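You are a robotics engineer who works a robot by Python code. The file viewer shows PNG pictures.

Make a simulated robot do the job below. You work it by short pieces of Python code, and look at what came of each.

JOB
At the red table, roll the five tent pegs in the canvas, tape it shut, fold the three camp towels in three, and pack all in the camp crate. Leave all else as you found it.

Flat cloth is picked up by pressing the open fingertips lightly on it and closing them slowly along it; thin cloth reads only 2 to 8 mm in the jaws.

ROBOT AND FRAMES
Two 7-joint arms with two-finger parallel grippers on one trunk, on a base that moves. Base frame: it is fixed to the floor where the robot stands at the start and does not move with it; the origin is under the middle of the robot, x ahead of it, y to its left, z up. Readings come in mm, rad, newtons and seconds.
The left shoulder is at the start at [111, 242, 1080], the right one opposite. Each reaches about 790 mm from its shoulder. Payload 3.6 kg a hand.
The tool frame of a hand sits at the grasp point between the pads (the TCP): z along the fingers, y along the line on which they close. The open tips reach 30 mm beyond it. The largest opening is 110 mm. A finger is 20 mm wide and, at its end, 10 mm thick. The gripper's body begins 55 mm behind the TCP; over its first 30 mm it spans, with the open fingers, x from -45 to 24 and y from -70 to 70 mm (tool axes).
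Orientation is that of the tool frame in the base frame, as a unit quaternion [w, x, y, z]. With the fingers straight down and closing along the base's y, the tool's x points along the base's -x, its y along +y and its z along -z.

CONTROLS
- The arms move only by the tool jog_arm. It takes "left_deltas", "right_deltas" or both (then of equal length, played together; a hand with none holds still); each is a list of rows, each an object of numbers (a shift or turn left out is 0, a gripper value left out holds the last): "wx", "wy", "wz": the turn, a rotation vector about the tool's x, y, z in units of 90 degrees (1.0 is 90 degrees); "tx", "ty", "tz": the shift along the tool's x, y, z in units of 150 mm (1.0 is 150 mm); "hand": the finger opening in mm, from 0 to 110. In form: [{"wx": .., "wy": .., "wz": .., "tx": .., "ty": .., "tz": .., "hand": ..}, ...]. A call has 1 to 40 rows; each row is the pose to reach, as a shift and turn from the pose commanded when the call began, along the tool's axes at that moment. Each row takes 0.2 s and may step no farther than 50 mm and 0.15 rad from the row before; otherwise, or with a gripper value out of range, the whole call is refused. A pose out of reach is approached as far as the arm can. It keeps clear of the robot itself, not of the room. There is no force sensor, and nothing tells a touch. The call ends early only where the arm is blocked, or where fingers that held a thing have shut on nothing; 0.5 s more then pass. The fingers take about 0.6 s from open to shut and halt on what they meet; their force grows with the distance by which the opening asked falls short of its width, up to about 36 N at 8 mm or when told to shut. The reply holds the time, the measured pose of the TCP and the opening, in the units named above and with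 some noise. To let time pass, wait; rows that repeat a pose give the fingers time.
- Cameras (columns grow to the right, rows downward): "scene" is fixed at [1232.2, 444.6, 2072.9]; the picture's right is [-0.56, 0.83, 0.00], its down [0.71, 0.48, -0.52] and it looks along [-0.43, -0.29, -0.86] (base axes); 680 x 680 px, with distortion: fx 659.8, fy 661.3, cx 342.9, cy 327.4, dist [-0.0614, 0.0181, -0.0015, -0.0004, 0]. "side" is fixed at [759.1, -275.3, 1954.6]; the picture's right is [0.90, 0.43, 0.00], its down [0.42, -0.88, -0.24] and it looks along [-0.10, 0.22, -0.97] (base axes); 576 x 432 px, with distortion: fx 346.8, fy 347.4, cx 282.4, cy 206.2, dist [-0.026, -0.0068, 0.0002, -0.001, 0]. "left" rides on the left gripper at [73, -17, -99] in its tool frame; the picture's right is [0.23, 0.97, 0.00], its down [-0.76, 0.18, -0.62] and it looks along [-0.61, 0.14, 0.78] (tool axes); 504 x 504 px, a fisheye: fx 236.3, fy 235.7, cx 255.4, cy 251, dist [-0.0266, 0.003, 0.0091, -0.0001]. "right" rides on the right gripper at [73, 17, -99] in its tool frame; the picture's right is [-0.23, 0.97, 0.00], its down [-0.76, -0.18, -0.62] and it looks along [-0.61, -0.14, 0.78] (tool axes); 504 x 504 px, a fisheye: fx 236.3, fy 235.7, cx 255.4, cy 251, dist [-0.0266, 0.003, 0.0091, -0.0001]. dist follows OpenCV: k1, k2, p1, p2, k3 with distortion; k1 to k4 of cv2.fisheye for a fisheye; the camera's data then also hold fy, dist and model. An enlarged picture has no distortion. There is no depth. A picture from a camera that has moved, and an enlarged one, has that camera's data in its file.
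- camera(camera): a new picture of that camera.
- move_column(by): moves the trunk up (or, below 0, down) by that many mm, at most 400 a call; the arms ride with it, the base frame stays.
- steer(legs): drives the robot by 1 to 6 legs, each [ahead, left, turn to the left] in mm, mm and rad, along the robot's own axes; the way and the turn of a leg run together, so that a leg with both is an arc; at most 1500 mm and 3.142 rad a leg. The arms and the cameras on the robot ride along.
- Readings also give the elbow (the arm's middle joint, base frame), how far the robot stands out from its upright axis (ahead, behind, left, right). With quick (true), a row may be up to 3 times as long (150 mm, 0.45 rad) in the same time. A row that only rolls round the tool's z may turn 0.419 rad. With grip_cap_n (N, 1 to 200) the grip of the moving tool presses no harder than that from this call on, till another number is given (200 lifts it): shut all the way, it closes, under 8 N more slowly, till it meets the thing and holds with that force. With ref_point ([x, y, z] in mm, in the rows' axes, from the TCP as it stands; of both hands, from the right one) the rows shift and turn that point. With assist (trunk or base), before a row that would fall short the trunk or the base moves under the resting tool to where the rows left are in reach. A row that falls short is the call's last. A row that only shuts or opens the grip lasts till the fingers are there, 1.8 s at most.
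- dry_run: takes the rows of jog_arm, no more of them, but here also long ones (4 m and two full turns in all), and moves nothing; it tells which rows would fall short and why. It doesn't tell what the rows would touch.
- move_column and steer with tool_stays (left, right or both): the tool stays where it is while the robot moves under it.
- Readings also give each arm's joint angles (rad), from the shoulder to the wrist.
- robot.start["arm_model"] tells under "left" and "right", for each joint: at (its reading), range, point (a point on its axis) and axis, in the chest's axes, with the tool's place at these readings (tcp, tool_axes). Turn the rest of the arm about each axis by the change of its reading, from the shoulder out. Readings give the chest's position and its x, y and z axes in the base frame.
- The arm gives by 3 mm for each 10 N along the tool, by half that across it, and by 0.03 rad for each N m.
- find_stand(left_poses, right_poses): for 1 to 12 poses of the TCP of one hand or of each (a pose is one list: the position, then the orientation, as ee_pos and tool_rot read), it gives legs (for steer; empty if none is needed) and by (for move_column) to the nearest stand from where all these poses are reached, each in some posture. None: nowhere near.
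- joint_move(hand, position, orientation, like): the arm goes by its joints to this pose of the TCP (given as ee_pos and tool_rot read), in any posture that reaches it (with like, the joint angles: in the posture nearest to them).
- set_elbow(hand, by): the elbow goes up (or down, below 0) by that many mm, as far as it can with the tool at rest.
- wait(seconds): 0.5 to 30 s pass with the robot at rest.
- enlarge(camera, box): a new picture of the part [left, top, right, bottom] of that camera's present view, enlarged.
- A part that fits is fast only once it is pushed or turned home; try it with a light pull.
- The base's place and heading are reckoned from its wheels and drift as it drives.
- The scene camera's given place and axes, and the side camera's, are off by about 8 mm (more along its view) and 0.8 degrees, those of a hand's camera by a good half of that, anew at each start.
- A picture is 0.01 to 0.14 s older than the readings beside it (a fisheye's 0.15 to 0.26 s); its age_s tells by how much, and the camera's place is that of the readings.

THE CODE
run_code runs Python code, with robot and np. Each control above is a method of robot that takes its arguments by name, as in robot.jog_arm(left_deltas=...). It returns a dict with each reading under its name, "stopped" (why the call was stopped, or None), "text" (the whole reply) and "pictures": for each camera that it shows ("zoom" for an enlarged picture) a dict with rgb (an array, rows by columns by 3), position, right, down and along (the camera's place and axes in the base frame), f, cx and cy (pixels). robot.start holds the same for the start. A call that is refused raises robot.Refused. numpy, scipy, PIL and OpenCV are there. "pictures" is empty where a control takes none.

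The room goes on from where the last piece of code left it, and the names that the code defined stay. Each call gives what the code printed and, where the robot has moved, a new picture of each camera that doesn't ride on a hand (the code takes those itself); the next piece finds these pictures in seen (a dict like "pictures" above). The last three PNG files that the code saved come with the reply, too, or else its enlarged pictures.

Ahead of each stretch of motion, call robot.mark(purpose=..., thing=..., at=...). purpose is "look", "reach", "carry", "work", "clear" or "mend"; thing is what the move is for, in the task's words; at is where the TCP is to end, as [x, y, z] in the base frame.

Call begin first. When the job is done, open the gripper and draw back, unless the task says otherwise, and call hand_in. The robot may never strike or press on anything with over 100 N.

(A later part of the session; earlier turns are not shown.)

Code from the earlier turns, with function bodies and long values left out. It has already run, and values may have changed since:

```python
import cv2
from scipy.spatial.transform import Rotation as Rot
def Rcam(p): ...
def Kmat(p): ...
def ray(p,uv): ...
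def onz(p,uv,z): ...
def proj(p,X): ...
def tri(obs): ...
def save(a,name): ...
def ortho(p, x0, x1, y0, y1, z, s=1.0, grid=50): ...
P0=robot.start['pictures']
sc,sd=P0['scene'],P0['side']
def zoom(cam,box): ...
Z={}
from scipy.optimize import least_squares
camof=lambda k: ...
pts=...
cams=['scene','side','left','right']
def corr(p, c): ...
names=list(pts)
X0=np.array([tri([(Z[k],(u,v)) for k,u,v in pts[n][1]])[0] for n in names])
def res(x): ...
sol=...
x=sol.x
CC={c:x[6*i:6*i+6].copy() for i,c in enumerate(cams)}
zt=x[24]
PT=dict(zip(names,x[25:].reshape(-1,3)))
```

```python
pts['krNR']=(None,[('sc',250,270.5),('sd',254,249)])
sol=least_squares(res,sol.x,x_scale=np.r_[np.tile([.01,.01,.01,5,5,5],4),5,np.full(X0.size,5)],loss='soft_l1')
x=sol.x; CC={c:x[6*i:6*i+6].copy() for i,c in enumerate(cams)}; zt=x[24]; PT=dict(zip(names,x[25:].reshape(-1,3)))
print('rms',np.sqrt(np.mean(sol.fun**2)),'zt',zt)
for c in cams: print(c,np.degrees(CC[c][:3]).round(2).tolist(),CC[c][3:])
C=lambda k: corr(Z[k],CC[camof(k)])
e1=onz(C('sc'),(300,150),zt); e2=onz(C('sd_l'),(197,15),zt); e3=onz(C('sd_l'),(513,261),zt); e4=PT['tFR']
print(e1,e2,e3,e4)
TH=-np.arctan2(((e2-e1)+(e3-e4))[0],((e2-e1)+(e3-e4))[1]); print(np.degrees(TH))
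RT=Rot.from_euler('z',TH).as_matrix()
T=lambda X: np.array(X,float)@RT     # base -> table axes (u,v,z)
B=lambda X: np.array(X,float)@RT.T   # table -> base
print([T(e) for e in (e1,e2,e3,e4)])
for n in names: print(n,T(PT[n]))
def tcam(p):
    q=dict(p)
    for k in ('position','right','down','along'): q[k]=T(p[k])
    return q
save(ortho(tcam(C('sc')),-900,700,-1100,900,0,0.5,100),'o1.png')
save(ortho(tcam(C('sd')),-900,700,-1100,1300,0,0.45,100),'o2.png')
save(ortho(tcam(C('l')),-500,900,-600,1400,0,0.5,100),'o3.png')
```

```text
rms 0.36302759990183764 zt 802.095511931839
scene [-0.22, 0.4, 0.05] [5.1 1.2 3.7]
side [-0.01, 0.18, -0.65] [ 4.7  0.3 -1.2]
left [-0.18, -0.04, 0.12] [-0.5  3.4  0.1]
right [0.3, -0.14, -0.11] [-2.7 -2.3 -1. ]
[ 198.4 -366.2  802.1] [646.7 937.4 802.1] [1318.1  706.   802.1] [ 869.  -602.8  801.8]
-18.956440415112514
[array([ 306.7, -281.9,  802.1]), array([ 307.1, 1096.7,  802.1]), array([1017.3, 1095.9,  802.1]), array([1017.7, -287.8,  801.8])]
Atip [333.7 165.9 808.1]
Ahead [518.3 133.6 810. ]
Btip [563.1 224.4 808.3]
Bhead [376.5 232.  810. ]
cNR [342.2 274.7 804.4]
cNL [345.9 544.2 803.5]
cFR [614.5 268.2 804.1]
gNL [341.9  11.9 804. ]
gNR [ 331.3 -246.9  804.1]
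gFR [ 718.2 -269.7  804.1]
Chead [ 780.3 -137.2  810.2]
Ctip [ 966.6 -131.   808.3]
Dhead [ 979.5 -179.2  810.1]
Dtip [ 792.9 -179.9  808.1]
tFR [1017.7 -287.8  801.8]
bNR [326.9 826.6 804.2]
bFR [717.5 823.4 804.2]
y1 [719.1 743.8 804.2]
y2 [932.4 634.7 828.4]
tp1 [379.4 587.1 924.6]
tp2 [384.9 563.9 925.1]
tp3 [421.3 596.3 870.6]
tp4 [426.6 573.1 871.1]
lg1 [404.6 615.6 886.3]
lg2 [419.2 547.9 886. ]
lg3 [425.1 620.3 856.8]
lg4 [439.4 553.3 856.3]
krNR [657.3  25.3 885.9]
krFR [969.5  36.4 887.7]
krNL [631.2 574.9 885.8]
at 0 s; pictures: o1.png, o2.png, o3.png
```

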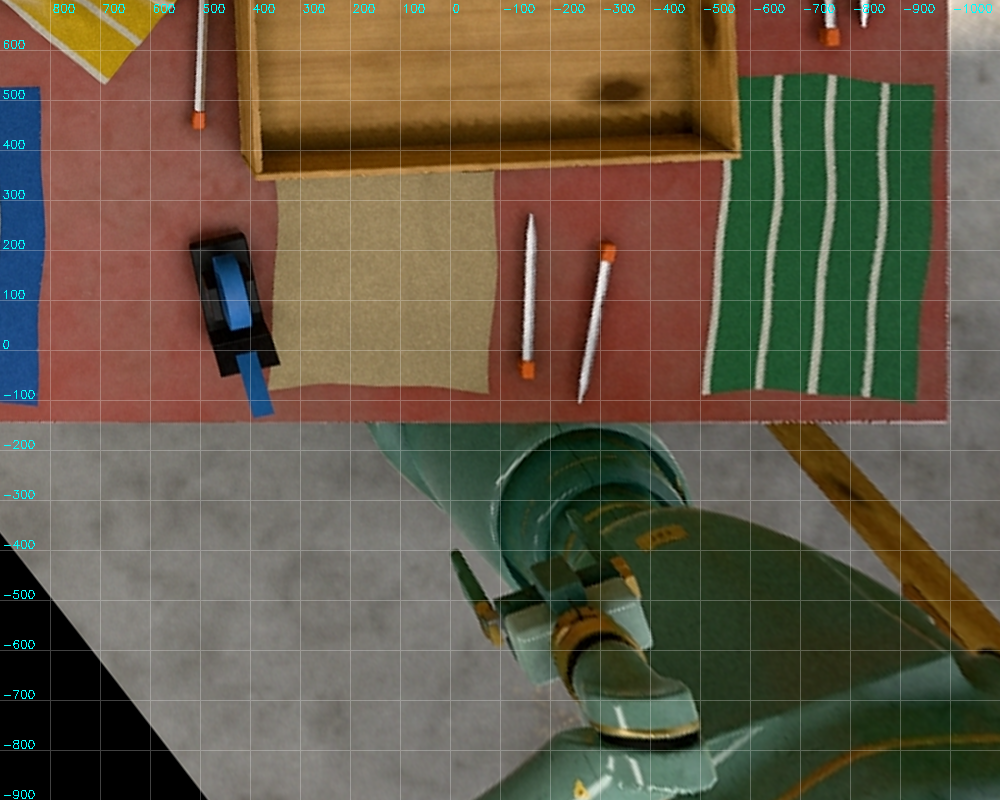

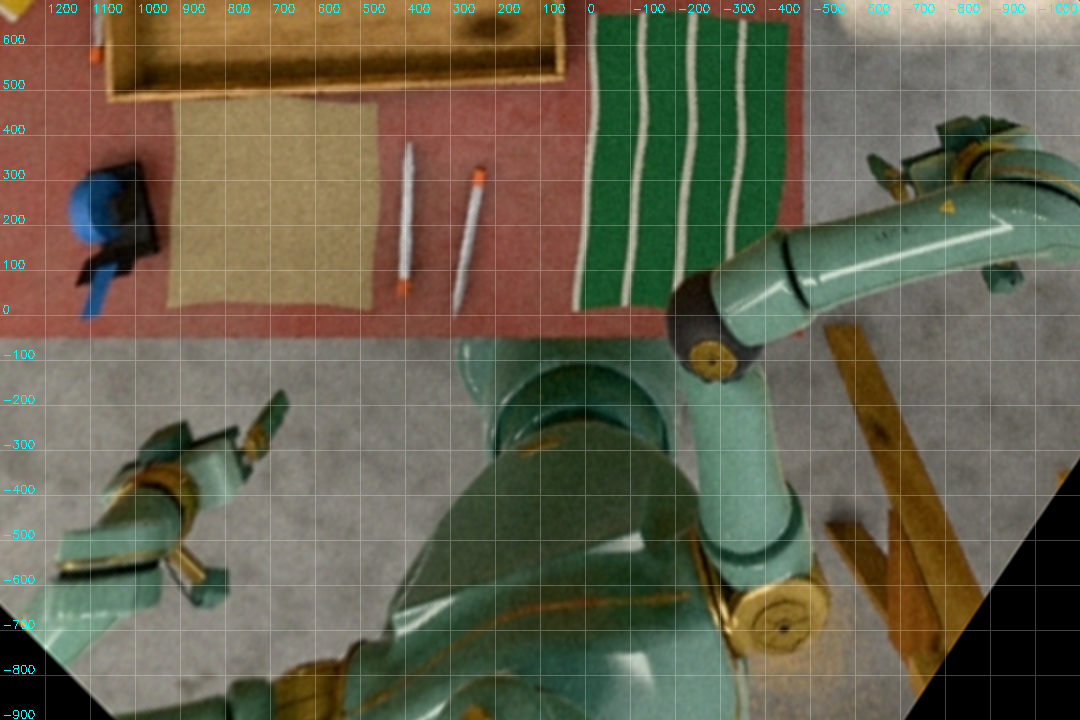

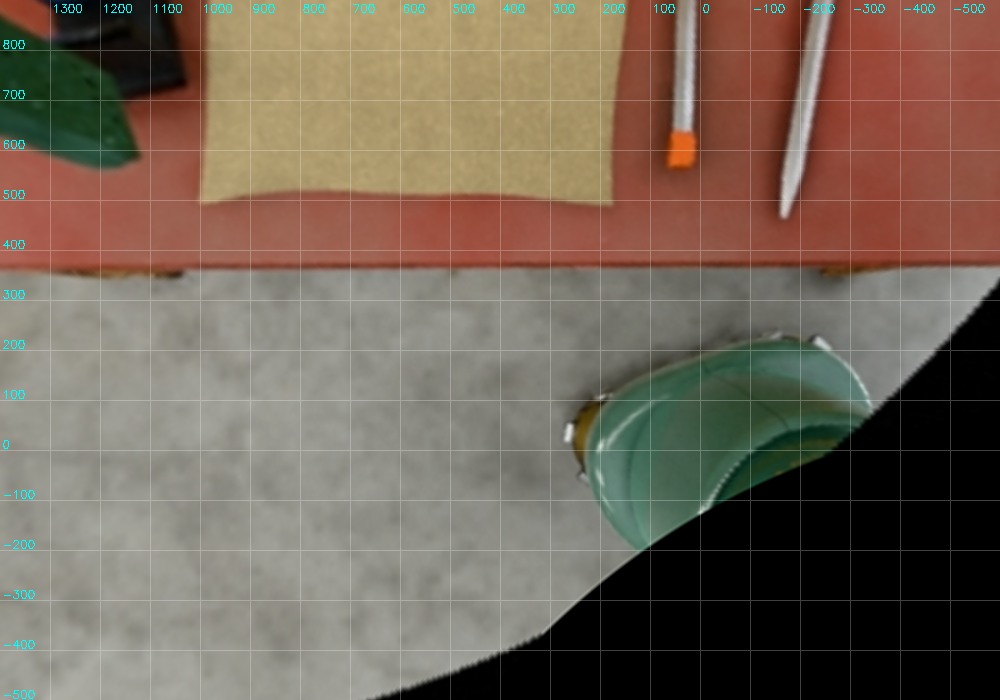

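```python
from scipy.spatial.transform import Slerp
RTr=Rot.from_matrix(RT)
def q2R(q): return Rot.from_quat([q[1],q[2],q[3],q[0]])
def R2q(R): q=R.as_quat(); return [q[3],q[0],q[1],q[2]]
def unit(a): a=np.array(a,float); return a/np.linalg.norm(a)
def ori(z,x):
    z=unit(z); x=np.array(x,float); x=unit(x-z*(x@z)); return Rot.from_matrix(np.stack([x,np.cross(z,x),z],1))
def down(yaw=0,pu=0,pv=0):
    # yaw: deg CCW from default (camera toward robot); pu: fingers lean toward +u, pv: toward +v
    R=Rot.from_euler('z',yaw,degrees=True)*ori([0,0,-1],[-1,0,0])
    return Rot.from_euler('y',-pu,degrees=True)*Rot.from_euler('x',pv,degrees=True)*R
# told frame = table frame through odometry; W maps true table coords to told (updated after drives)
W={'R':RTr,'t':np.zeros(3)}
toB=lambda p: W['R'].apply(p)+W['t']
toT=lambda p: W['R'].inv().apply(np.array(p,float)-W['t'])
last=robot.start
CMD={}
def sync(r,hands=('left','right')):
    for h in hands: CMD[h]=(np.array(r[h+'_ee_pos'],float),q2R(r[h+'_tool_rot']))
sync(last)
def rowof(h,p,R,g=None):
    p0,R0=CMD[h]; d=R0.inv().apply(toB(p)-p0)/150; w=(R0.inv()*W['R']*R).as_rotvec()/(np.pi/2)
    o=dict(tx=d[0],ty=d[1],tz=d[2],wx=w[0],wy=w[1],wz=w[2])
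    if g is not None: o['hand']=g
    return {k:float(v) for k,v in o.items()}
def emul(p,R,stand):
    # pose as it would be relative to the robot, if it stood at stand (u,v,heading deg in table axes)
    S=Rot.from_euler('z',stand[2],degrees=True); pr=S.inv().apply(np.array(p,float)-[stand[0],stand[1],0]); Rr=S.inv()*R
    bx,by,bh=last['robot x, y, heading']; Sb=Rot.from_euler('z',bh)
    return toT(Sb.apply(pr)+[bx,by,0]), W['R'].inv()*Sb*Rr
def dry(stand=None,**hs):
    a={}
    for h,ws in hs.items():
        a[h+'_deltas']=[rowof(h,*(emul(w[0],w[1],stand) if stand else w[:2])) for w in ws]
    r=robot.dry_run(**a); return r
def rollpose(h,c,a,out=0,deep=12):
    # grip across a bundle along v at centre c; a: fingers lean toward +u; tips pass the centre by deep
    R=down(-90 if h=='left' else 90,a,-out if h=='left' else out)
    return np.array(c,float)-R.apply([0,0,30-deep]),R
for u0 in (0,50):
  for h,dv in (('left',62),('right',-62)):
    ws=[rollpose(h,(440,330+dv,900),0)]+[rollpose(h,(440,330+dv,826),a) for a in (15,35,0,-20,-40,-50,-60)]
    r=dry((u0,330,0),**{h:ws}); print(u0,h,r['text'])
print(r.keys())
```

```text
0 left left hand would fall short: row 7, 8 (row 7: joint 5 at its end (1 is at the shoulder); short by 2.0 mm and 0.157 rad; another posture of the arm reaches the last pose; with assist the robot looks for a place from which the rows are in reach)
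0 right right hand would fall short: row 1, 2, 3, 4, 5, 6, 7, 8 (row 1: joint 1, 2, 3 at its end (1 is at the shoulder); short by 260.0 mm and 0.803 rad; another posture of the arm reaches the last pose; with assist the robot looks for a place from which the rows are in reach)
50 left left hand would fall short: row 7, 8 (row 7: joint 5 at its end (1 is at the shoulder); short by 1.0 mm and 0.07 rad; another posture of the arm reaches the last pose; with assist the robot looks for a place from which the rows are in reach)
50 right right hand would fall short: row 1, 2, 3, 4, 5, 6, 7, 8 (row 1: joint 1, 2 at its end (1 is at the shoulder); short by 277.0 mm and 0.855 rad; another posture of the arm reaches the last pose; with assist the robot looks for a place from which the rows are in reach)
dict_keys(['stopped', 'text', 'right hand would fall short', 'pictures'])
at 0 s; pictures: scene, side
```

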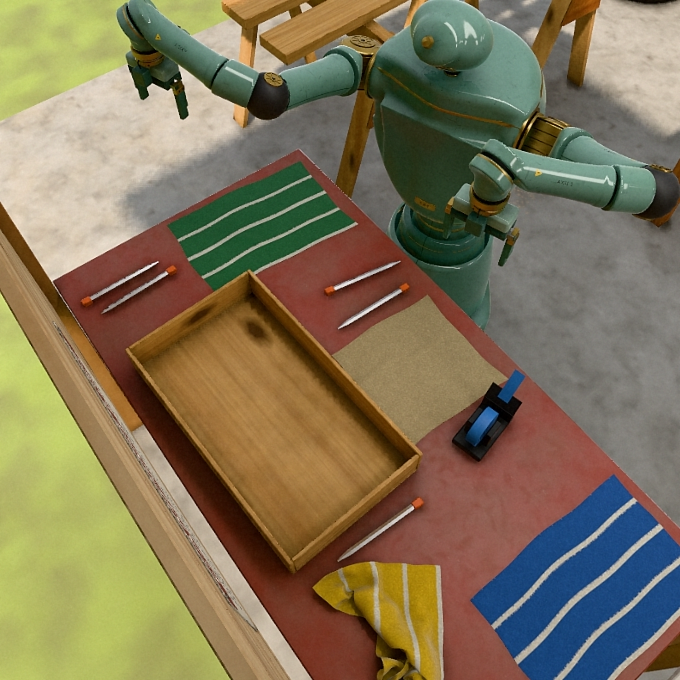

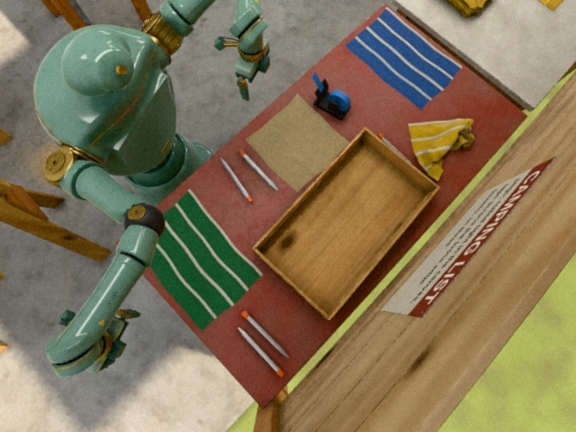

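```python
AM={h:{k:np.array(v,float) for k,v in robot.start['arm_model'][h].items()} for h in ('left','right')}
for h in AM: AM[h]['axis']/=np.linalg.norm(AM[h]['axis'],axis=1,keepdims=True)
def rmat(a,t):
    K=np.array([[0,-a[2],a[1]],[a[2],0,-a[0]],[-a[1],a[0],0]]); return np.eye(3)+np.sin(t)*K+(1-np.cos(t))*K@K
def fk(h,q):
    m=AM[h]; R=np.eye(3); t=np.zeros(3); P=[];A=[]
    for i in range(7):
        P.append(R@m['point'][i]+t); A.append(R@m['axis'][i])
        Ri=rmat(m['axis'][i],q[i]-m['at'][i]); ti=m['point'][i]-Ri@m['point'][i]
        t=R@ti+t; R=R@Ri
    return R@m['tcp']+t, R@m['tool_axes'].T, np.array(P), np.array(A)
def chest(stand,bow=0.257,lift=0):
    # chest pose in table axes
    S=Rot.from_euler('z',stand[2],degrees=True)
    return np.array([stand[0],stand[1],0])+S.apply([362*np.sin(bow),0,735+lift+362*np.cos(bow)]), (S*Rot.from_euler('y',bow)).as_matrix()
def chest_now(r=None):
    r=r or last
    return toT(r['chest position']), W['R'].inv().as_matrix()@np.array(r['chest axes']).T
def ik(h,p,R,ch,q0,it=60,center=0.0):
    pc=ch[1].T@(np.array(p)-ch[0]); Rc=ch[1].T@R.as_matrix(); q=np.array(q0,float); lo,hi=AM[h]['range'].T
    for k in range(it):
        x,Rx,P,A=fk(h,q); e=np.r_[(pc-x)/300,Rot.from_matrix(Rc@Rx.T).as_rotvec()]
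        if np.abs(e).max()<3e-4 and (center==0 or k>it*0.7): break
        J=np.vstack([np.cross(A,x-P).T/300,A.T])
        w=np.ones(7)
        for _ in range(3):
            Jw=J*w; Jp=Jw.T@np.linalg.inv(Jw@Jw.T+1e-4*np.eye(6)); dq=Jp@e
            if center and k<it*0.7:
                g=np.exp(-(q-lo)/0.25)-np.exp(-(hi-q)/0.25); dq+=center*(np.eye(7)-Jp@Jw)@(g*w)
            bad=((q<=lo+1e-6)&(dq<0))|((q>=hi-1e-6)&(dq>0))
            if not bad.any(): break
            w[bad]=0
        n=np.abs(dq).max()
        q=np.clip(q+dq*min(1,0.3/max(n,1e-9)),lo,hi)
    x,Rx,P,A=fk(h,q); e=np.r_[(pc-x)/300,Rot.from_matrix(Rc@Rx.T).as_rotvec()]
    return q,np.abs(e).max(),min((q-lo).min(),(hi-q).min()),ch[1]@P[3]+ch[0]
rng=np.random.default_rng(0)
def sols(h,p,R,ch,n=40):
    lo,hi=AM[h]['range'].T; out=[]
    for i in range(n):
        q,e,mg,el=ik(h,p,R,ch,rng.uniform(lo,hi),it=80,center=0.3)
        if e<2e-3 and not any(np.abs(q-o[0]).max()<0.4 for o in out): out.append((q,mg,el))
    return sorted(out,key=lambda o:-o[1])
ch=chest((0,330,0))
f2=lambda q: np.round(q,2).tolist()
for h,dv in (('left',62),('right',-62)):
    for a in (35,0,-30,-55):
        print(h,a)
        for q,mg,el in sols(h,*rollpose(h,(440,330+dv,826),a),ch,25)[:5]: print('   ',f2(q),round(mg,2),el)
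```

```text
left 35
    [1.81, 0.37, -1.89, 2.34, 1.44, -1.99, 1.13] 0.17 [ 411.6  658.1 1065. ]
    [0.34, -0.19, -0.66, 2.34, 0.54, -2.56, -0.21] 0.17 [158.8 495.6 780.1]
    [0.34, -0.19, -0.66, 2.34, 1.62, 2.56, 0.87] 0.17 [159.1 496.  780. ]
    [2.34, 0.05, -2.32, 2.34, -2.6, 1.34, -2.61] 0.17 [ 393.6  567.  1215.2]
left 0
    [1.84, 0.43, -1.74, 1.98, 2.04, -1.7, 0.5] 0.53 [ 406.2  676.  1078.8]
    [1.71, 0.44, -1.59, 1.98, -2.3, 1.88, 2.51] 0.49 [ 403.   678.9 1044.6]
left -30
    [1.68, 0.34, -1.6, 1.52, -1.93, 2.08, 2.07] 0.74 [ 411.2  647.7 1034.1]
    [1.65, 0.34, -1.56, 1.52, 2.62, -2.12, 0.37] 0.24 [ 409.9  647.7 1026.2]
left -55
    [1.73, 0.14, -1.89, 1.05, -1.63, 2.36, 1.58] 0.51 [ 421.   589.4 1039.7]
right 35
    [2.34, 0.05, -2.33, 2.34, -2.6, 1.34, -2.61] 0.17 [ 393.4   92.8 1215.3]
    [1.69, 0.4, -1.78, 2.34, 1.46, -2.12, 1.11] 0.17 [ 405.4   -6.6 1032.2]
    [0.33, -0.2, -0.66, 2.34, 0.52, -2.55, -0.23] 0.17 [156.7 166.6 780.4]
    [0.34, -0.19, -0.66, 2.34, 1.62, 2.56, 0.88] 0.17 [159.  163.6 780. ]
right 0
    [1.69, 0.44, -1.57, 1.98, 2.04, -1.91, 0.58] 0.53 [ 402.1  -19.  1039. ]
    [1.78, 0.44, -1.67, 1.98, -2.22, 1.79, 2.56] 0.44 [ 404.8  -18.1 1062.5]
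right -30
    [1.67, 0.34, -1.58, 1.52, -1.95, 2.09, 2.06] 0.74 [ 410.6   12.1 1031.2]
    [1.67, 0.34, -1.59, 1.52, 2.62, -2.08, 0.34] 0.24 [ 411.    12.3 1033.3]
right -55
    [1.74, 0.14, -1.92, 1.06, -1.6, 2.34, 1.58] 0.52 [ 421.3   71.5 1042.9]
    [1.93, 0.02, -2.35, 1.05, -2.78, -2.12, -0.18] 0.09 [ 423.4  103.6 1093. ]
at 0 s; pictures: none, as the robot has not moved
```

```python
def track(h,poses,ch,q0,center=0.3):
    q=np.array(q0); out=[]
    for p,R in poses:
        q,e,mg,el=ik(h,p,R,ch,q,it=40,center=center); out.append((q.copy(),e,mg,el))
    return out
qL=[1.84,0.43,-1.74,1.98,2.04,-1.7,0.5]
angs=[0,15,30,45,30,0,-20,-35,-45,-55,-65]
for u0,bow,lift in [(0,.257,0),(60,.257,0),(0,0,0),(60,0,0),(60,0,80),(100,0,80),(60,0,160),(100,0,160)]:
  for out in (0,12):
    o=track('left',[rollpose('left',(440,392,828),a,out) for a in angs],chest((u0,330,0),bow,lift),qL)
    print(u0,bow,lift,out,[('%.2f'%x[2] if x[1]<2e-3 else ' -- ') for x in o])
save(zoom('side',[200,0,296,110])['rgb'],'a.png')
save(zoom('scene',[420,130,560,280])['rgb'],'b.png')
save(zoom('scene',[90,0,220,130])['rgb'],'c.png')
```

```text
0 0.257 0 0 ['0.53', '0.35', '0.21', '0.13', '0.21', '0.53', '0.43', '0.13', ' -- ', ' -- ', ' -- ']
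0 0.257 0 12 ['0.45', '0.27', '0.13', '0.05', '0.13', '0.45', '0.53', '0.24', '0.03', ' -- ', ' -- ']
60 0.257 0 0 ['0.32', '0.16', '0.05', '0.00', '0.05', '0.32', '0.49', '0.21', '0.02', ' -- ', ' -- ']
60 0.257 0 12 ['0.24', '0.07', ' -- ', ' -- ', ' -- ', '0.24', '0.50', '0.31', '0.13', ' -- ', ' -- ']
0 0 0 0 ['0.76', '0.69', '0.52', '0.41', '0.52', '0.76', '0.44', '0.10', ' -- ', ' -- ', ' -- ']
0 0 0 12 ['0.85', '0.62', '0.45', '0.35', '0.45', '0.85', '0.50', '0.21', ' -- ', ' -- ', ' -- ']
60 0 0 0 ['0.66', '0.46', '0.32', '0.23', '0.32', '0.66', '0.46', '0.14', ' -- ', ' -- ', ' -- ']
60 0 0 12 ['0.59', '0.39', '0.24', '0.16', '0.24', '0.59', '0.54', '0.24', '0.02', ' -- ', ' -- ']
60 0 80 0 ['0.75', '0.56', '0.44', '0.39', '0.44', '0.75', '0.68', '0.38', '0.15', ' -- ', ' -- ']
60 0 80 12 ['0.68', '0.50', '0.37', '0.33', '0.37', '0.68', '0.74', '0.44', '0.25', '0.00', ' -- ']
100 0 80 0 ['0.60', '0.43', '0.33', '0.30', '0.33', '0.60', '0.71', '0.40', '0.19', ' -- ', ' -- ']
100 0 80 12 ['0.53', '0.36', '0.26', '0.23', '0.26', '0.53', '0.79', '0.48', '0.28', '0.05', ' -- ']
60 0 160 0 ['0.76', '0.73', '0.63', '0.61', '0.63', '0.75', '0.64', '0.47', ' -- ', ' -- ', ' -- ']
60 0 160 12 ['0.85', '0.67', '0.57', '0.55', '0.57', '0.85', '0.75', '0.59', '0.39', ' -- ', ' -- ']
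100 0 160 0 ['0.76', '0.60', '0.52', '0.53', '0.52', '0.76', '0.71', '0.59', '0.44', ' -- ', ' -- ']
100 0 160 12 ['0.70', '0.54', '0.46', '0.46', '0.46', '0.70', '0.82', '0.66', '0.49', '0.37', ' -- ']
at 0 s; pictures: a.png, b.png, c.png
```

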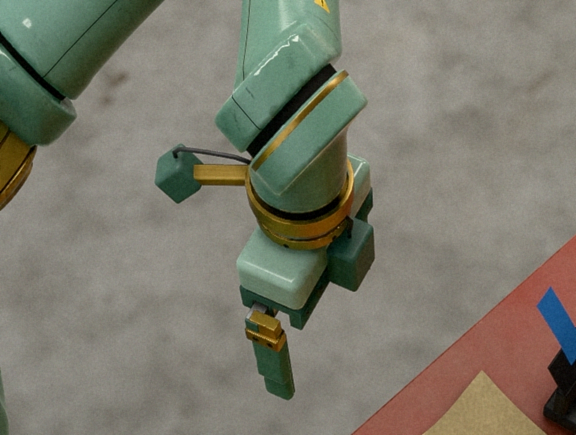

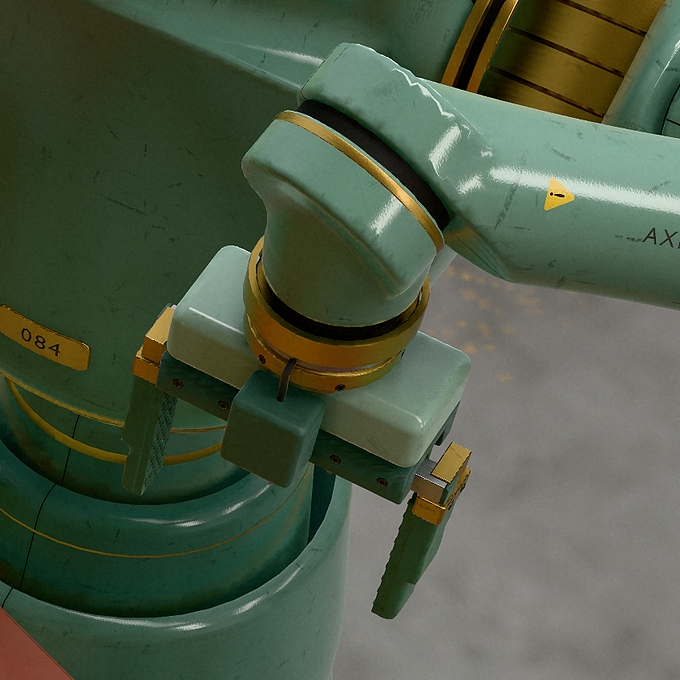

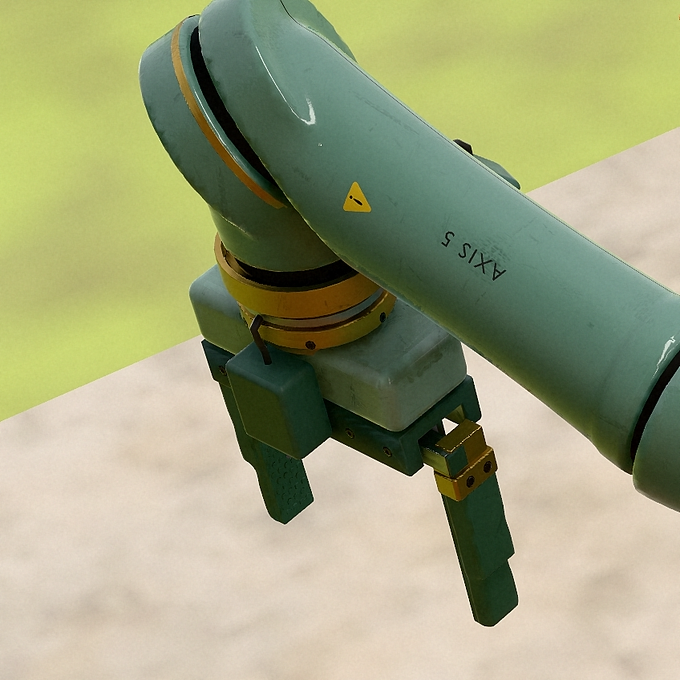

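```python
for n,uv,h in (('Ehead',(451,19),8),('Etip',(171,224),6)):
    PT[n]=onz(C('sc_yel'),uv,zt+h); print(n,T(PT[n]))
print('crate FL rim',T(onz(C('sc'),(294,562),886)), 'foot',T(onz(C('sc_yel'),(10,271),zt)))
def toolcam(p,r,h):
    R=q2R(r[h+'_tool_rot']); q=dict(p); q['position']=R.inv().apply(p['position']-np.array(r[h+'_ee_pos']))
    for k in ('right','down','along'): q[k]=R.inv().apply(p[k])
    return q
ims=[]
for h in ('left','right'):
    tc=toolcam(P0[h],robot.start,h); print(h,tc['position'])
    for sy in (-1,1):
        c=proj(tc,[0,55*sy,22]); z=zoom(h,[c[0]-42,c[1]-42,c[0]+42,c[1]+42]); Z['%s_f%d'%(h[0],sy)]=z
        im=z['rgb'].copy(); zc=toolcam(corr(z,CC[h]),robot.start,h)
        for a,b in (([10,55*sy,30],[-10,55*sy,30]),([10,55*sy,30],[10,65*sy,30]),([10,55*sy,30],[10,55*sy,0]),([-10,55*sy,30],[-10,55*sy,0]),([10,65*sy,30],[10,65*sy,0])):
            cv2.line(im,tuple(np.int32(proj(zc,a))),tuple(np.int32(proj(zc,b))),(255,255,0),1)
        ims.append(im)
save(np.vstack([np.hstack(ims[:2]),np.hstack(ims[2:])]),'f.png')
```

```text
Ehead [678.9 629.6 810.1]
Etip [865.4 622.2 808.1]
crate FL rim [936.5 590.  886. ] foot [945.5 589.1 802.1]
left [ 73.  -16.7 -99.1]
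right [ 73.4  16.5 -99.3]
at 0 s; pictures: f.png
```

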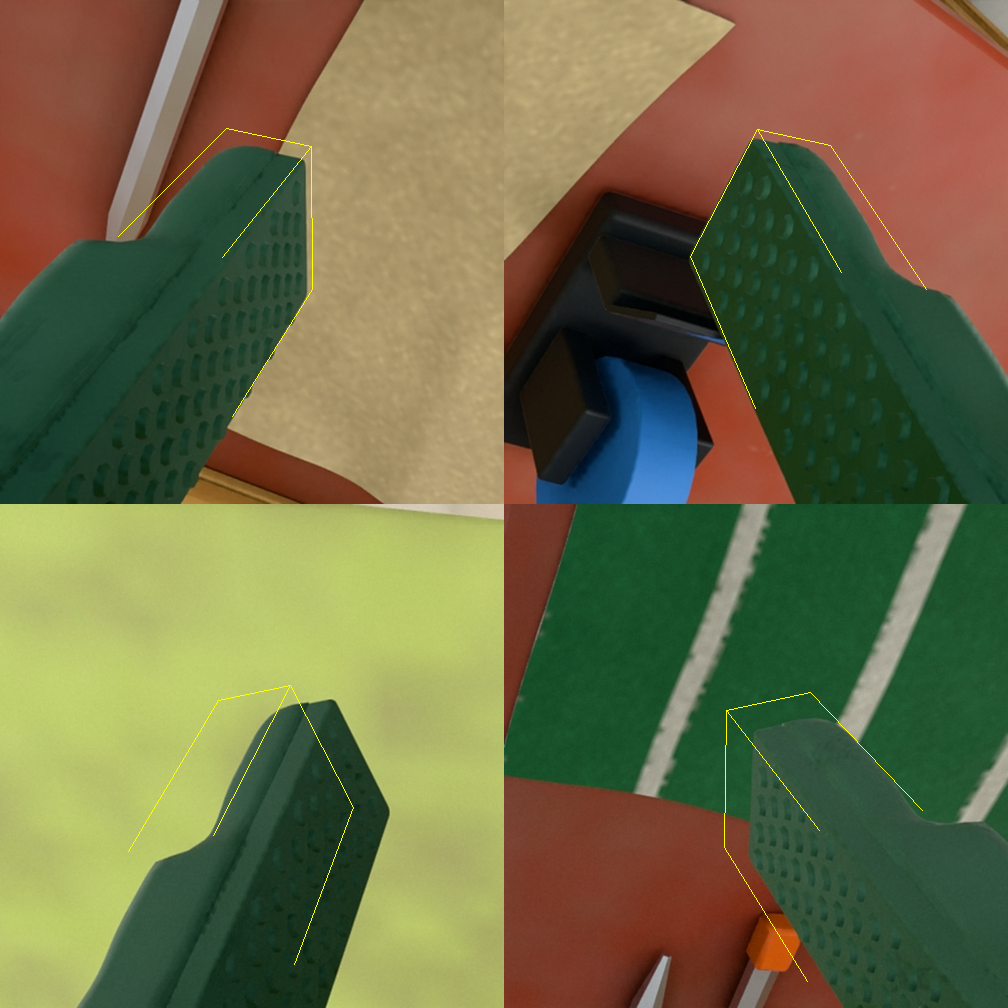

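```python
fobs=[('left','l_f-1',[9.5,-55,29.5],(304,158)),('left','l_f-1',[-9.5,-55,29.5],(307,291)),('left','l_f1',[9.5,55,29.5],(251,139)),('left','l_f1',[-9.5,55,29.5],(187,259)),
('right','r_f-1',[9.5,-55,29.5],(331,196)),('right','r_f-1',[-9.5,-55,29.5],(390,307)),('right','r_f1',[9.5,55,29.5],(252,229)),('right','r_f1',[-9.5,55,29.5],(246,354))]
def shiftcam(p,o,c0):
    R=Rot.from_rotvec(o[3:]); q=dict(p); q['position']=R.apply(p['position']-c0)+c0+o[:3]
    for k in ('right','down','along'): q[k]=R.apply(p[k])
    return q
def res2(x):
    Cc={c:x[6*i:6*i+6] for i,c in enumerate(cams)}; zt=x[24]; O={'left':x[25:31],'right':x[31:37]}; X=x[37:].reshape(-1,3); r=[]
    for c in cams:
        sa,sp=(np.radians(0.55),6) if c in('scene','side') else (np.radians(0.35),3)
        r+=list(Cc[c][:3]/sa)+list(Cc[c][3:]/sp)
    for h in O: r+=list(O[h][:3]/2.3)+list(O[h][3:]/np.radians(0.25))
    for h,k,p,uv in fobs: r+=list((proj(toolcam(corr(Z[k],Cc[h]),robot.start,h),p)-uv)/4)
    for n,Xi in zip(names,X):
        h,ob=pts[n]
        if h is not None: r.append((Xi[2]-zt-h)/1.0)
        for k,u,v in ob:
            c=camof(k); p=corr(Z[k],Cc[c])
            if c in O: p=shiftcam(p,O[c],np.array(robot.start[c+'_ee_pos']))
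            r+=list((proj(p,Xi)-[u,v])/(1.0 if '_' in k else 0.8))
    return np.array(r)
x0=np.r_[sol.x[:25],np.zeros(12),sol.x[25:]]
sol2=least_squares(res2,x0,x_scale=np.r_[np.tile([.01,.01,.01,5,5,5],4),5,np.tile([5,5,5,.01,.01,.01],2),np.full(X0.size,5)],loss='soft_l1')
x=sol2.x; CC={c:x[6*i:6*i+6].copy() for i,c in enumerate(cams)}; zt=x[24]; PT.update(dict(zip(names,x[37:].reshape(-1,3))))
print('rms',np.sqrt(np.mean(sol2.fun**2)),'zt',zt, x[25:37])
for c in cams: print(c,np.degrees(CC[c][:3]).round(2).tolist(),CC[c][3:])
for h,k,p,uv in fobs: print(k,proj(toolcam(corr(Z[k],CC[h]),robot.start,h),p)-uv)
for n,uv,h in (('Ehead',(451,19),8),('Etip',(171,224),6)): PT[n]=onz(C('sc_yel'),uv,zt+h)
TP={n:T(PT[n]) for n in PT}
for n in TP: print(n,TP[n])
```

```text
rms 0.49123234790289516 zt 800.1030891945019 [-0.5 -0.8  0.5  0.   0.  -0.   0.1  0.2 -0.4  0.   0.  -0. ]
scene [-0.14, 0.39, 0.15] [5.2 2.7 2.1]
side [-0.05, 0.11, -0.53] [ 4.2  0.7 -3.5]
left [-0.09, -0.08, 0.23] [-0.   3.   0.6]
right [0.22, -0.2, -0.21] [-6.9 -3.5 -3.4]
l_f-1 [ 1.1 -1.3]
l_f-1 [-0.2  1.8]
l_f1 [-0.4 -0.2]
l_f1 [-0.2  0.6]
r_f-1 [0.8 0.7]
r_f-1 [-1.4  3. ]
r_f1 [-0.7 -3.1]
r_f1 [ 0.6 -0.9]
Atip [332.1 164.4 806.1]
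Ahead [517.1 131.7 807.8]
Btip [562.3 222.9 806.4]
Bhead [375.2 230.7 808. ]
cNR [341.  273.7 802.7]
cNL [345.  544.  801.1]
cFR [614.  266.6 802.1]
gNL [339.5   9.8 801.9]
gNR [ 328.2 -250.6  802.1]
gFR [ 717.  -273.6  802.1]
Chead [ 779.6 -140.5  808.3]
Ctip [ 966.5 -134.5  806.5]
Dhead [ 979.4 -183.1  808.2]
Dtip [ 792.1 -183.5  806.1]
tFR [1017.6 -292.3  799.6]
bNR [326.8 827.  802.2]
bFR [718.2 823.3 802.2]
y1 [719.6 743.5 802.2]
y2 [933.2 633.9 825.7]
tp1 [378.8 587.1 922.7]
tp2 [384.2 563.8 923.2]
tp3 [420.7 596.2 868.5]
tp4 [426.1 573.  869. ]
lg1 [404.  615.6 884.2]
lg2 [418.6 547.7 884. ]
lg3 [424.6 620.2 854.7]
lg4 [438.8 553.  854.1]
krNR [656.4  23.2 884.5]
krFR [969.6  33.6 885.9]
krNL [631.  574.4 883.6]
Ehead [679.1 629.2 808.1]
Etip [866.1 621.5 806.1]
at 0 s; pictures: none, as the robot has not moved
```

```python
def stand_now(r=None):
    r=r or last; bx,by,bh=r['robot x, y, heading']; p=toT([bx,by,0])
    return np.array([p[0],p[1],np.degrees(bh-W['R'].as_rotvec()[2])])
def leg_to(st):
    s=stand_now(); th=np.radians(st[2]-s[2]); d=Rot.from_euler('z',-s[2],degrees=True).apply([st[0]-s[0],st[1]-s[1],0])[:2]
    if abs(th)>1e-4:
        V=np.array([[np.sin(th),-(1-np.cos(th))],[1-np.cos(th),np.sin(th)]])/th; d=np.linalg.solve(V,d)
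    return [float(d[0]),float(d[1]),float(th)]
def pose(h,r=None):
    r=r or last; return toT(r[h+'_ee_pos']), W['R'].inv()*q2R(r[h+'_tool_rot'])
def cmd(h): return toT(CMD[h][0]), W['R'].inv()*CMD[h][1]
def show(r=None,hands=('left','right')):
    r=r or last
    if r.get('stopped'): print('STOPPED:',r['stopped'])
    for h in hands:
        p,R=pose(h,r); pc,Rc=cmd(h)
        print('%s t=%.1f'%(h,r['time']),p,'err',p-pc,'z',f2(R.apply([0,0,1])),'x',f2(R.apply([1,0,0])),'w',r[h+'_width'],'q',f2(r[h+'_joint angles']))
def upd(r,resync=('left','right')):
    global last
    last=r; sync(r,resync); return r
def mark(purpose,thing,at): robot.mark(purpose=purpose,thing=thing,at=[float(a) for a in toB(at)])
print(stand_now(), leg_to((80,320,0)))
mark('reach','tent pegs',(511,553,1087))
r=upd(robot.steer(legs=[leg_to((80,320,0))])); print(r['text']); print(stand_now())
```

```text
[-1.2 -3.4 19.1] [134.39348562133637, 306.8042077276966, -0.333852299701834]
time: 2.8
left_ee_pos: [664.3, 353.8, 1086.6]
left_tool_rot: [0.0, 0.166, 0.986, 0.002]
left_width: 109.9
left_joint angles: [2.578, 0.902, -1.817, 1.991, 2.855, -2.121, 1.805]
left_elbow: [592.9, 629.1, 1221.9]
right_ee_pos: [433.5, -385.9, 1087.2]
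right_tool_rot: [0.003, 0.167, 0.986, 0.0]
right_width: 109.9
right_joint angles: [2.108, 0.019, 1.262, 1.381, 0.386, 2.466, 0.696]
right_elbow: [472.0, -118.2, 1175.0]
trunk travel left (down, up): [-198.0, 565.0]
robot x, y, heading: [176.5, 277.2, -0.34]
stands out: [520.0, 310.0, 540.0, 610.0]
chest position: [266.4, 247.1, 1084.8]
chest axes: [[0.9117, -0.3226, -0.2543], [0.3335, 0.9427, -0.0004], [0.2399, -0.0845, 0.9671]]
[ 76.9 319.5  -0.5]
at 3 s; pictures: scene, side
```

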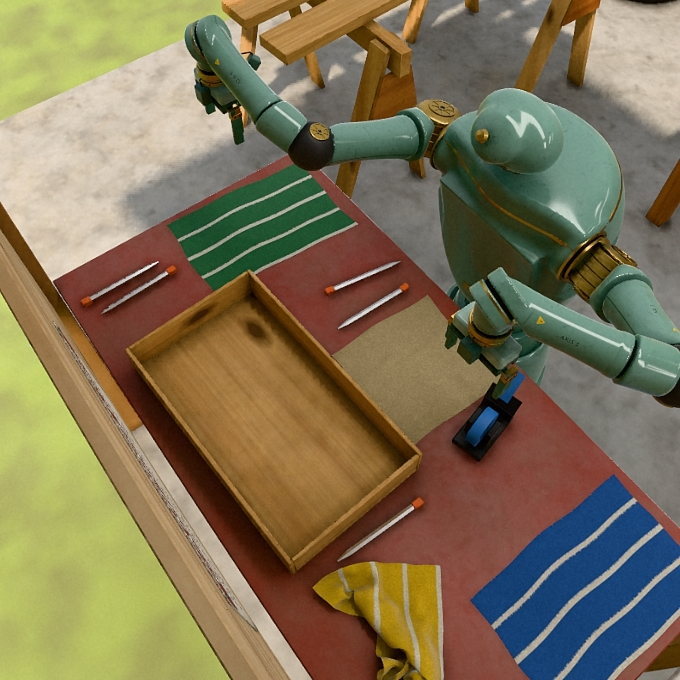

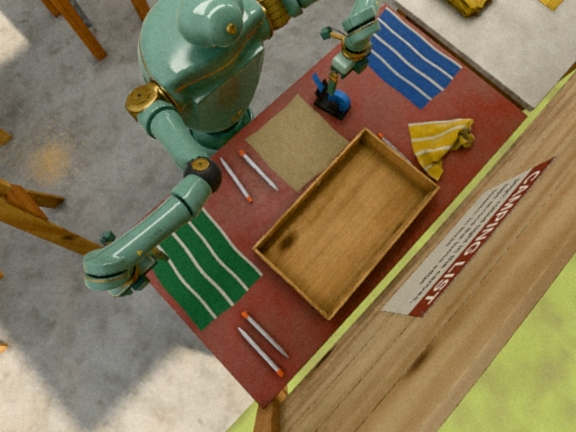

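```python
def totab(p):
    q=dict(p); q['position']=toT(p['position'])
    for k in ('right','down','along'): q[k]=W['R'].inv().apply(p[k])
    return q
def fixcam(p,c):
    p=corr(p,CC[c]); return totab(p) if c in('left','right') else tcam(p)
def cam(c): return fixcam(robot.camera(camera=c)['pictures'][c],c)
def zm(c,box): return fixcam(zoom(c,box),c)
def zat(c,X,half,p=None):
    p=p or cam(c); u,v=proj(p,X); H,Wd=p['rgb'].shape[:2]; hy=half*H/Wd
    u=np.clip(u,half,Wd-half); v=np.clip(v,hy,H-hy)
    return zm(c,[u-half,v-hy,u+half,v+hy])
def draw(p,P,s=1,im=None):
    im=cv2.resize(p['rgb'],None,fx=s,fy=s,interpolation=cv2.INTER_CUBIC) if im is None else im
    for n,X in (P.items() if isinstance(P,dict) else enumerate(P)):
        if (np.array(X)-p['position'])@p['along']<=0: continue
        u,v=(proj(p,X)+0.5)*s-0.5
        if 0<=u<im.shape[1] and 0<=v<im.shape[0]:
            cv2.drawMarker(im,(int(round(u)),int(round(v))),(0,255,255),cv2.MARKER_CROSS,9,1); cv2.putText(im,str(n),(int(u)+5,int(v)-5),0,0.4,(0,255,255),1)
    return im
L1=cam('left'); R1=cam('right')
save(draw(L1,TP,2),'l.png'); save(draw(R1,TP,2),'r.png')
ch=chest_now()
for q,mg,el in sols('right',(620,-150,1060),down(0,10),ch,40): print(f2(q),round(mg,2),el)
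print()
for q,mg,el in sols('right',(862,-160,831),down(0,25),chest((77,320,0),0.5),40): print(f2(q),round(mg,2),el)
```

```text
[2.16, 1.17, -1.48, 1.44, 2.43, -2.27, 1.1] 0.43 [ 326.  -198.3 1131.4]
[2.19, 1.17, -1.52, 1.44, -2.33, 2.25, 2.61] 0.39 [ 324.7 -198.4 1134.3]
[-0.49, 2.03, 0.95, 1.44, 2.47, -1.93, 0.86] 0.39 [ 306.9 -191.4 1186.5]
[2.06, -0.19, 1.35, 1.44, -0.78, -2.28, -0.44] 0.21 [ 489.7  108.3 1159.5]
[2.37, -0.2, 1.78, 1.44, 0.63, 1.8, 1.38] 0.21 [ 457.7  109.  1236.8]
[2.07, -0.2, 1.36, 1.44, 0.71, 2.27, 1.05] 0.2 [ 489.2  108.7 1161.2]
[-0.26, 2.15, 0.55, 1.45, -1.62, 1.7, 2.8] 0.2 [ 299.  -174.5 1228.3]

[1.61, 0.71, -0.59, 0.88, 1.39, -1.64, 0.4] 0.84 [ 500.3 -111.9  955.1]
[1.54, 0.38, 0.22, 0.88, 0.78, -1.89, 0.2] 0.78 [529.6 -43.1 922. ]
[1.68, 0.13, 0.83, 0.88, 0.12, -1.83, -0.13] 0.53 [558.8  15.8 946.4]
[2.15, 0.04, 1.93, 0.88, -1.14, -1.28, -0.64] 0.44 [ 577.9   38.2 1058. ]
[2.1, 0.03, 1.82, 0.88, 1.38, 1.35, 1.77] 0.43 [ 578.7   42.1 1046.1]
[-0.89, 2.34, 0.97, 0.88, 2.26, -1.01, 0.25] 0.22 [ 501.5 -128.6 1068.8]
[2.0, 0.85, -1.59, 0.88, -1.91, 1.23, 2.83] 0.17 [ 493.9 -137.7 1027.3]
[-0.75, 2.46, 0.53, 0.88, -0.94, 0.85, 2.76] 0.11 [ 513.3 -108.  1098.8]
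at 3 s; pictures: l.png, r.png
```

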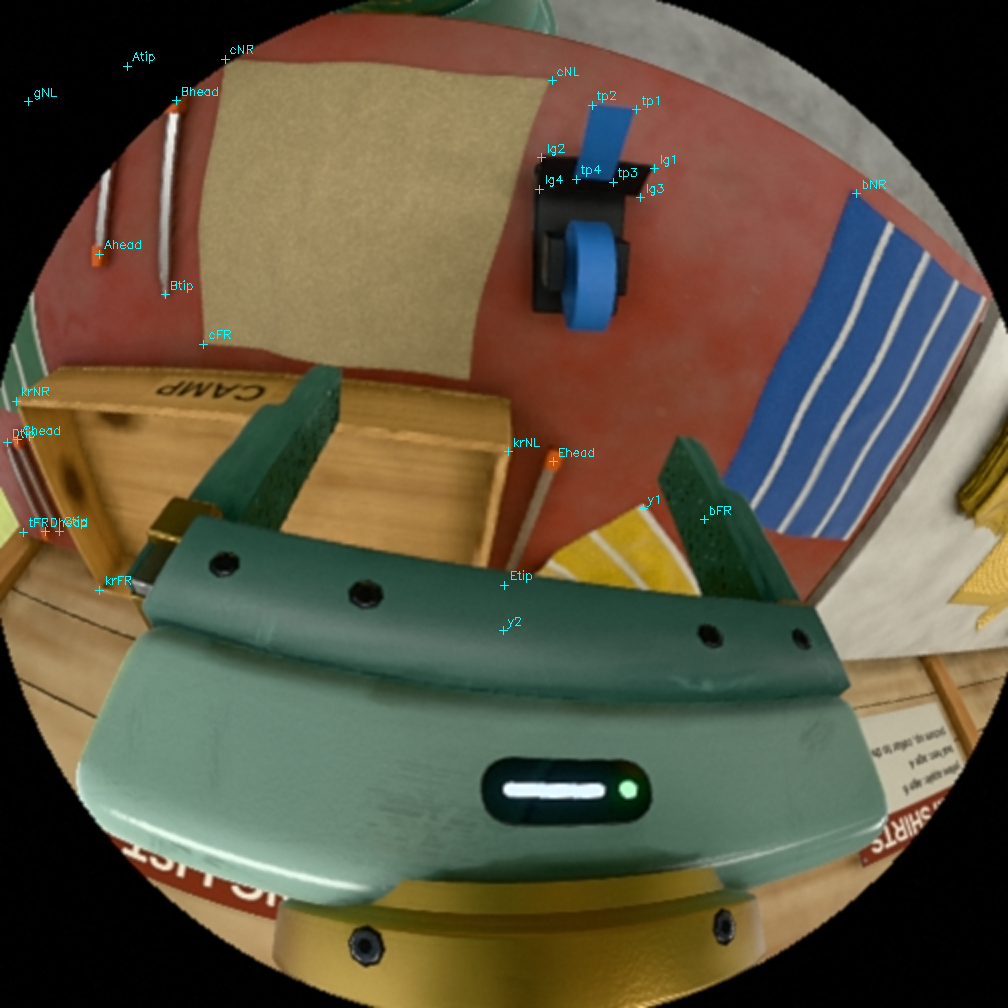

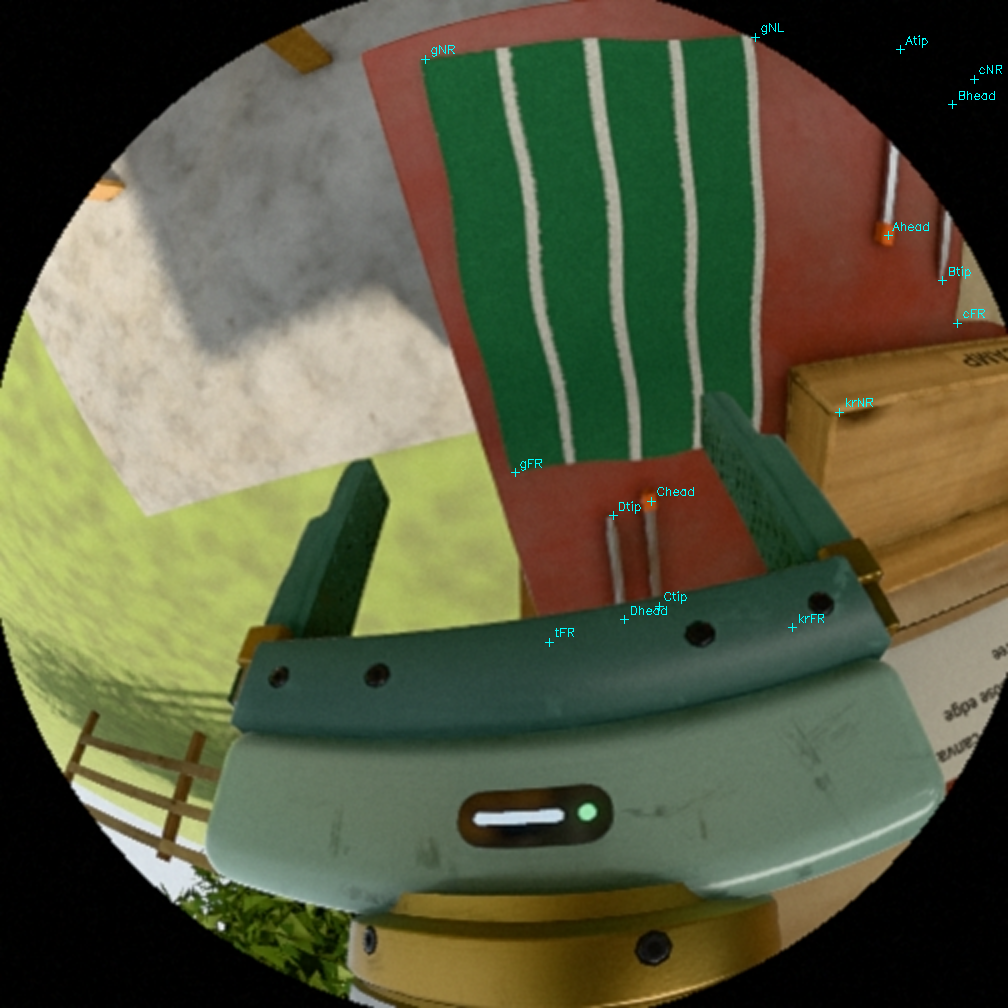

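```python
def fitW(obs,apply=True):
    # obs: (camera in present table axes, known point, pixel); planar correction of the odometry
    c0=np.r_[stand_now()[:2],0]
    def f(x):
        R=Rot.from_euler('z',x[2]/500)
        return np.concatenate([proj(p,R.apply(np.array(X)-c0)+c0+[x[0],x[1],0])-uv for p,X,uv in obs])
    s=least_squares(f,np.zeros(3),loss='soft_l1'); x=s.x; R=Rot.from_euler('z',x[2]/500)
    print('drift',x[:2],'deg %.2f'%np.degrees(x[2]/500),'res',s.fun.round(1))
    if apply:
        t=c0+[x[0],x[1],0]-R.apply(c0); W['t']=W['t']+W['R'].apply(t); W['R']=W['R']*R
h2=lambda u,v:(np.array([u,v])+0.5)/2-0.5
fitW([(L1,TP[n],h2(*uv)) for n,uv in dict(cNR=(225,60),cNL=(548,78),tp2=(590,104),tp1=(634,107),Ehead=(552,460),bNR=(853,190),cFR=(202,343),Btip=(164,294),Ahead=(97,255)).items()]+
     [(R1,TP[n],h2(*uv)) for n,uv in dict(gNR=(422,59),gNL=(753,35),gFR=(511,467),Chead=(649,500),Dtip=(610,516),Ahead=(885,234)).items()])
def jmove(h,p,R,like=None):
    a=dict(hand=h,position=[float(x) for x in toB(p)],orientation=[float(x) for x in R2q(W['R']*R)])
    if like is not None: a['like']=[float(x) for x in like]
    return upd(robot.joint_move(**a),(h,))
mark('reach','tent pegs',(630,-160,1060))
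try:
    r=jmove('right',(630,-160,1060),down(0,10),[2.16,1.17,-1.48,1.44,2.43,-2.27,1.1]); show(); print(r['text'])
except robot.Refused as e: print('refused',e)
```

```text
drift [-0.7 -1.8] deg -0.03 res [-1.  -1.   0.8  0.4 -0.9 -0.7 -0.4  0.2 -0.6  0.1  0.9  1.  -0.1 -0.1 -0.5 -0.2  0.5 -1.   0.1 -0.3 -0.   0.2  0.7  2.4  0.2  0.1  0.3 -0.5  0.6  0.2]
refused it found no way there; nothing moved
at 3 s; pictures: scene, side
```

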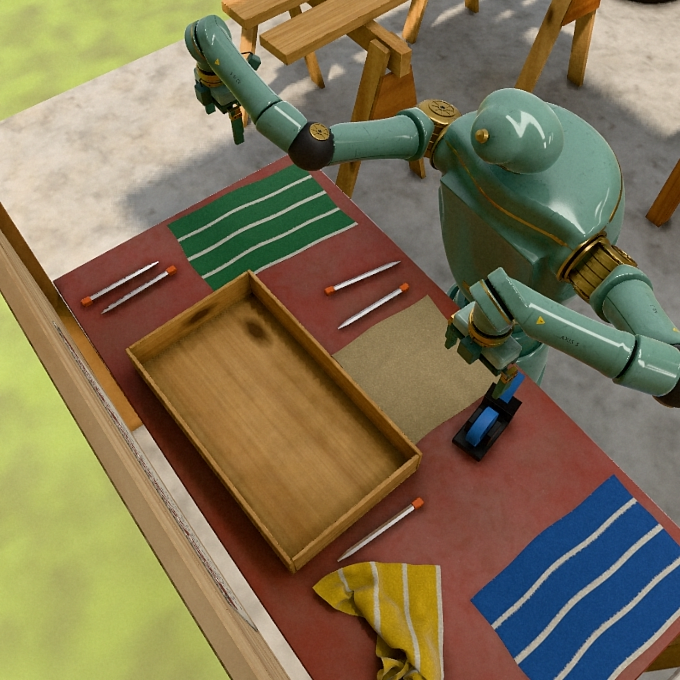

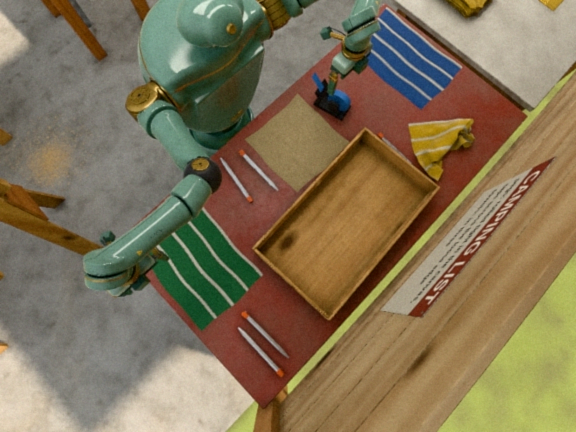

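```python
def jpath(h,q0,q1,ch,n=25):
    P=np.array([ch[1]@fk(h,np.array(q0)*(1-t)+np.array(q1)*t)[0]+ch[0] for t in np.linspace(0,1,n)])
    a,b=P[0],P[-1]; d=b-a; t=np.clip((P-a)@d/(d@d),0,1); dev=np.linalg.norm(P-a-np.outer(t,d),axis=1).max()
    return dev, min(a[2],b[2])-P[:,2].min(), P
ch=chest_now(); qr=np.array(last['right_joint angles']); lo,hi=AM['right']['range'].T
print(jpath('right',qr,[2.16,1.17,-1.48,1.44,2.43,-2.27,1.1],ch)[:2],jpath('right',qr,[2.19,1.17,-1.52,1.44,-2.33,2.25,2.61],ch)[:2])
cand=[]
for i in range(700):
    p=np.array([rng.uniform(560,860),rng.uniform(-260,0),rng.uniform(930,1100)]); pu=rng.uniform(10,55); pv=rng.uniform(-20,10); yaw=rng.uniform(-20,30)
    q0=[1.9,0.8,rng.uniform(-1.6,0.3),0.9,rng.uniform(0.5,2),-1.6,0.6]
    q,e,mg,el=ik('right',p,down(yaw,pu,pv),ch,q0,it=25)
    if e<2e-3 and q[5]<0 and mg>0.15:
        dev,sink,P=jpath('right',qr,q,ch,15); cand.append((dev,sink,p,yaw,pu,pv,q,P[:,0].max()))
ok=[c for c in cand if c[1]<45]
print(len(cand),len(ok))
for c in sorted(ok,key=lambda c:c[0])[:14]: print(round(c[0]),round(c[1]),c[2],np.round(c[3:6]),f2(c[6]),round(c[7]))
```

```text
(np.float64(602.5758519853483), np.float64(0.0)) (np.float64(469.8145679503476), np.float64(0.0))
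584 584
279 0 [ 672.2 -235.2  942.3] [ -3.  49. -14.] [0.76, 0.6, 0.38, 1.71, 1.01, -1.83, 0.4] 713
295 0 [ 676.7 -137.5  952.1] [-12.  40. -13.] [0.88, 0.47, 0.19, 1.85, 1.09, -2.28, 0.93] 735
298 0 [ 663.6 -230.6  960.6] [19. 51. -6.] [0.69, 0.77, 0.35, 1.71, 1.27, -1.74, 0.06] 695
300 0 [ 682.9 -141.3  952.7] [-10.  54.   5.] [0.66, 0.77, 0.2, 1.82, 1.36, -1.61, 0.65] 710
303 0 [ 774.6 -172.5  972.4] [-15.  53.  -0.] [1.07, 0.54, 0.17, 1.38, 1.06, -1.65, 0.5] 798
306 0 [ 622.4 -104.3  944.8] [-11.  44.   2.] [0.59, 0.73, 0.26, 2.07, 1.5, -2.04, 1.03] 673
309 0 [ 564.4 -235.  1023.7] [28. 55.  5.] [0.67, 0.74, 0.76, 1.88, 1.84, -2.28, 0.06] 594
311 0 [ 639.1 -228.8  981.9] [10. 55.  1.] [0.55, 0.89, 0.44, 1.75, 1.5, -1.64, 0.2] 663
312 0 [ 671.1 -255.5 1000.4] [-10.  41.  -7.] [1.09, 0.6, 0.42, 1.5, 1.22, -2.27, 0.56] 722
315 0 [793.  -80.2 933. ] [27. 54. -3.] [0.99, 0.53, -0.13, 1.52, 0.89, -1.49, 0.06] 819
318 0 [ 744.8 -226.2  954.7] [19. 43.  1.] [1.13, 0.67, 0.14, 1.22, 1.22, -1.81, -0.1] 791
323 0 [ 707.2 -144.9  992.3] [-19.  33. -13.] [1.16, 0.38, 0.19, 1.59, 1.09, -2.53, 1.06] 768
324 0 [706.6 -41.3 945.4] [-19.  36.   5.] [0.98, 0.5, -0.02, 1.75, 1.44, -2.28, 1.28] 760
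326 0 [ 742.5 -203.5 1001.3] [-2. 46.  6.] [1.2, 0.62, 0.22, 1.27, 1.32, -1.97, 0.34] 779
at 3 s; pictures: none, as the robot has not moved
```

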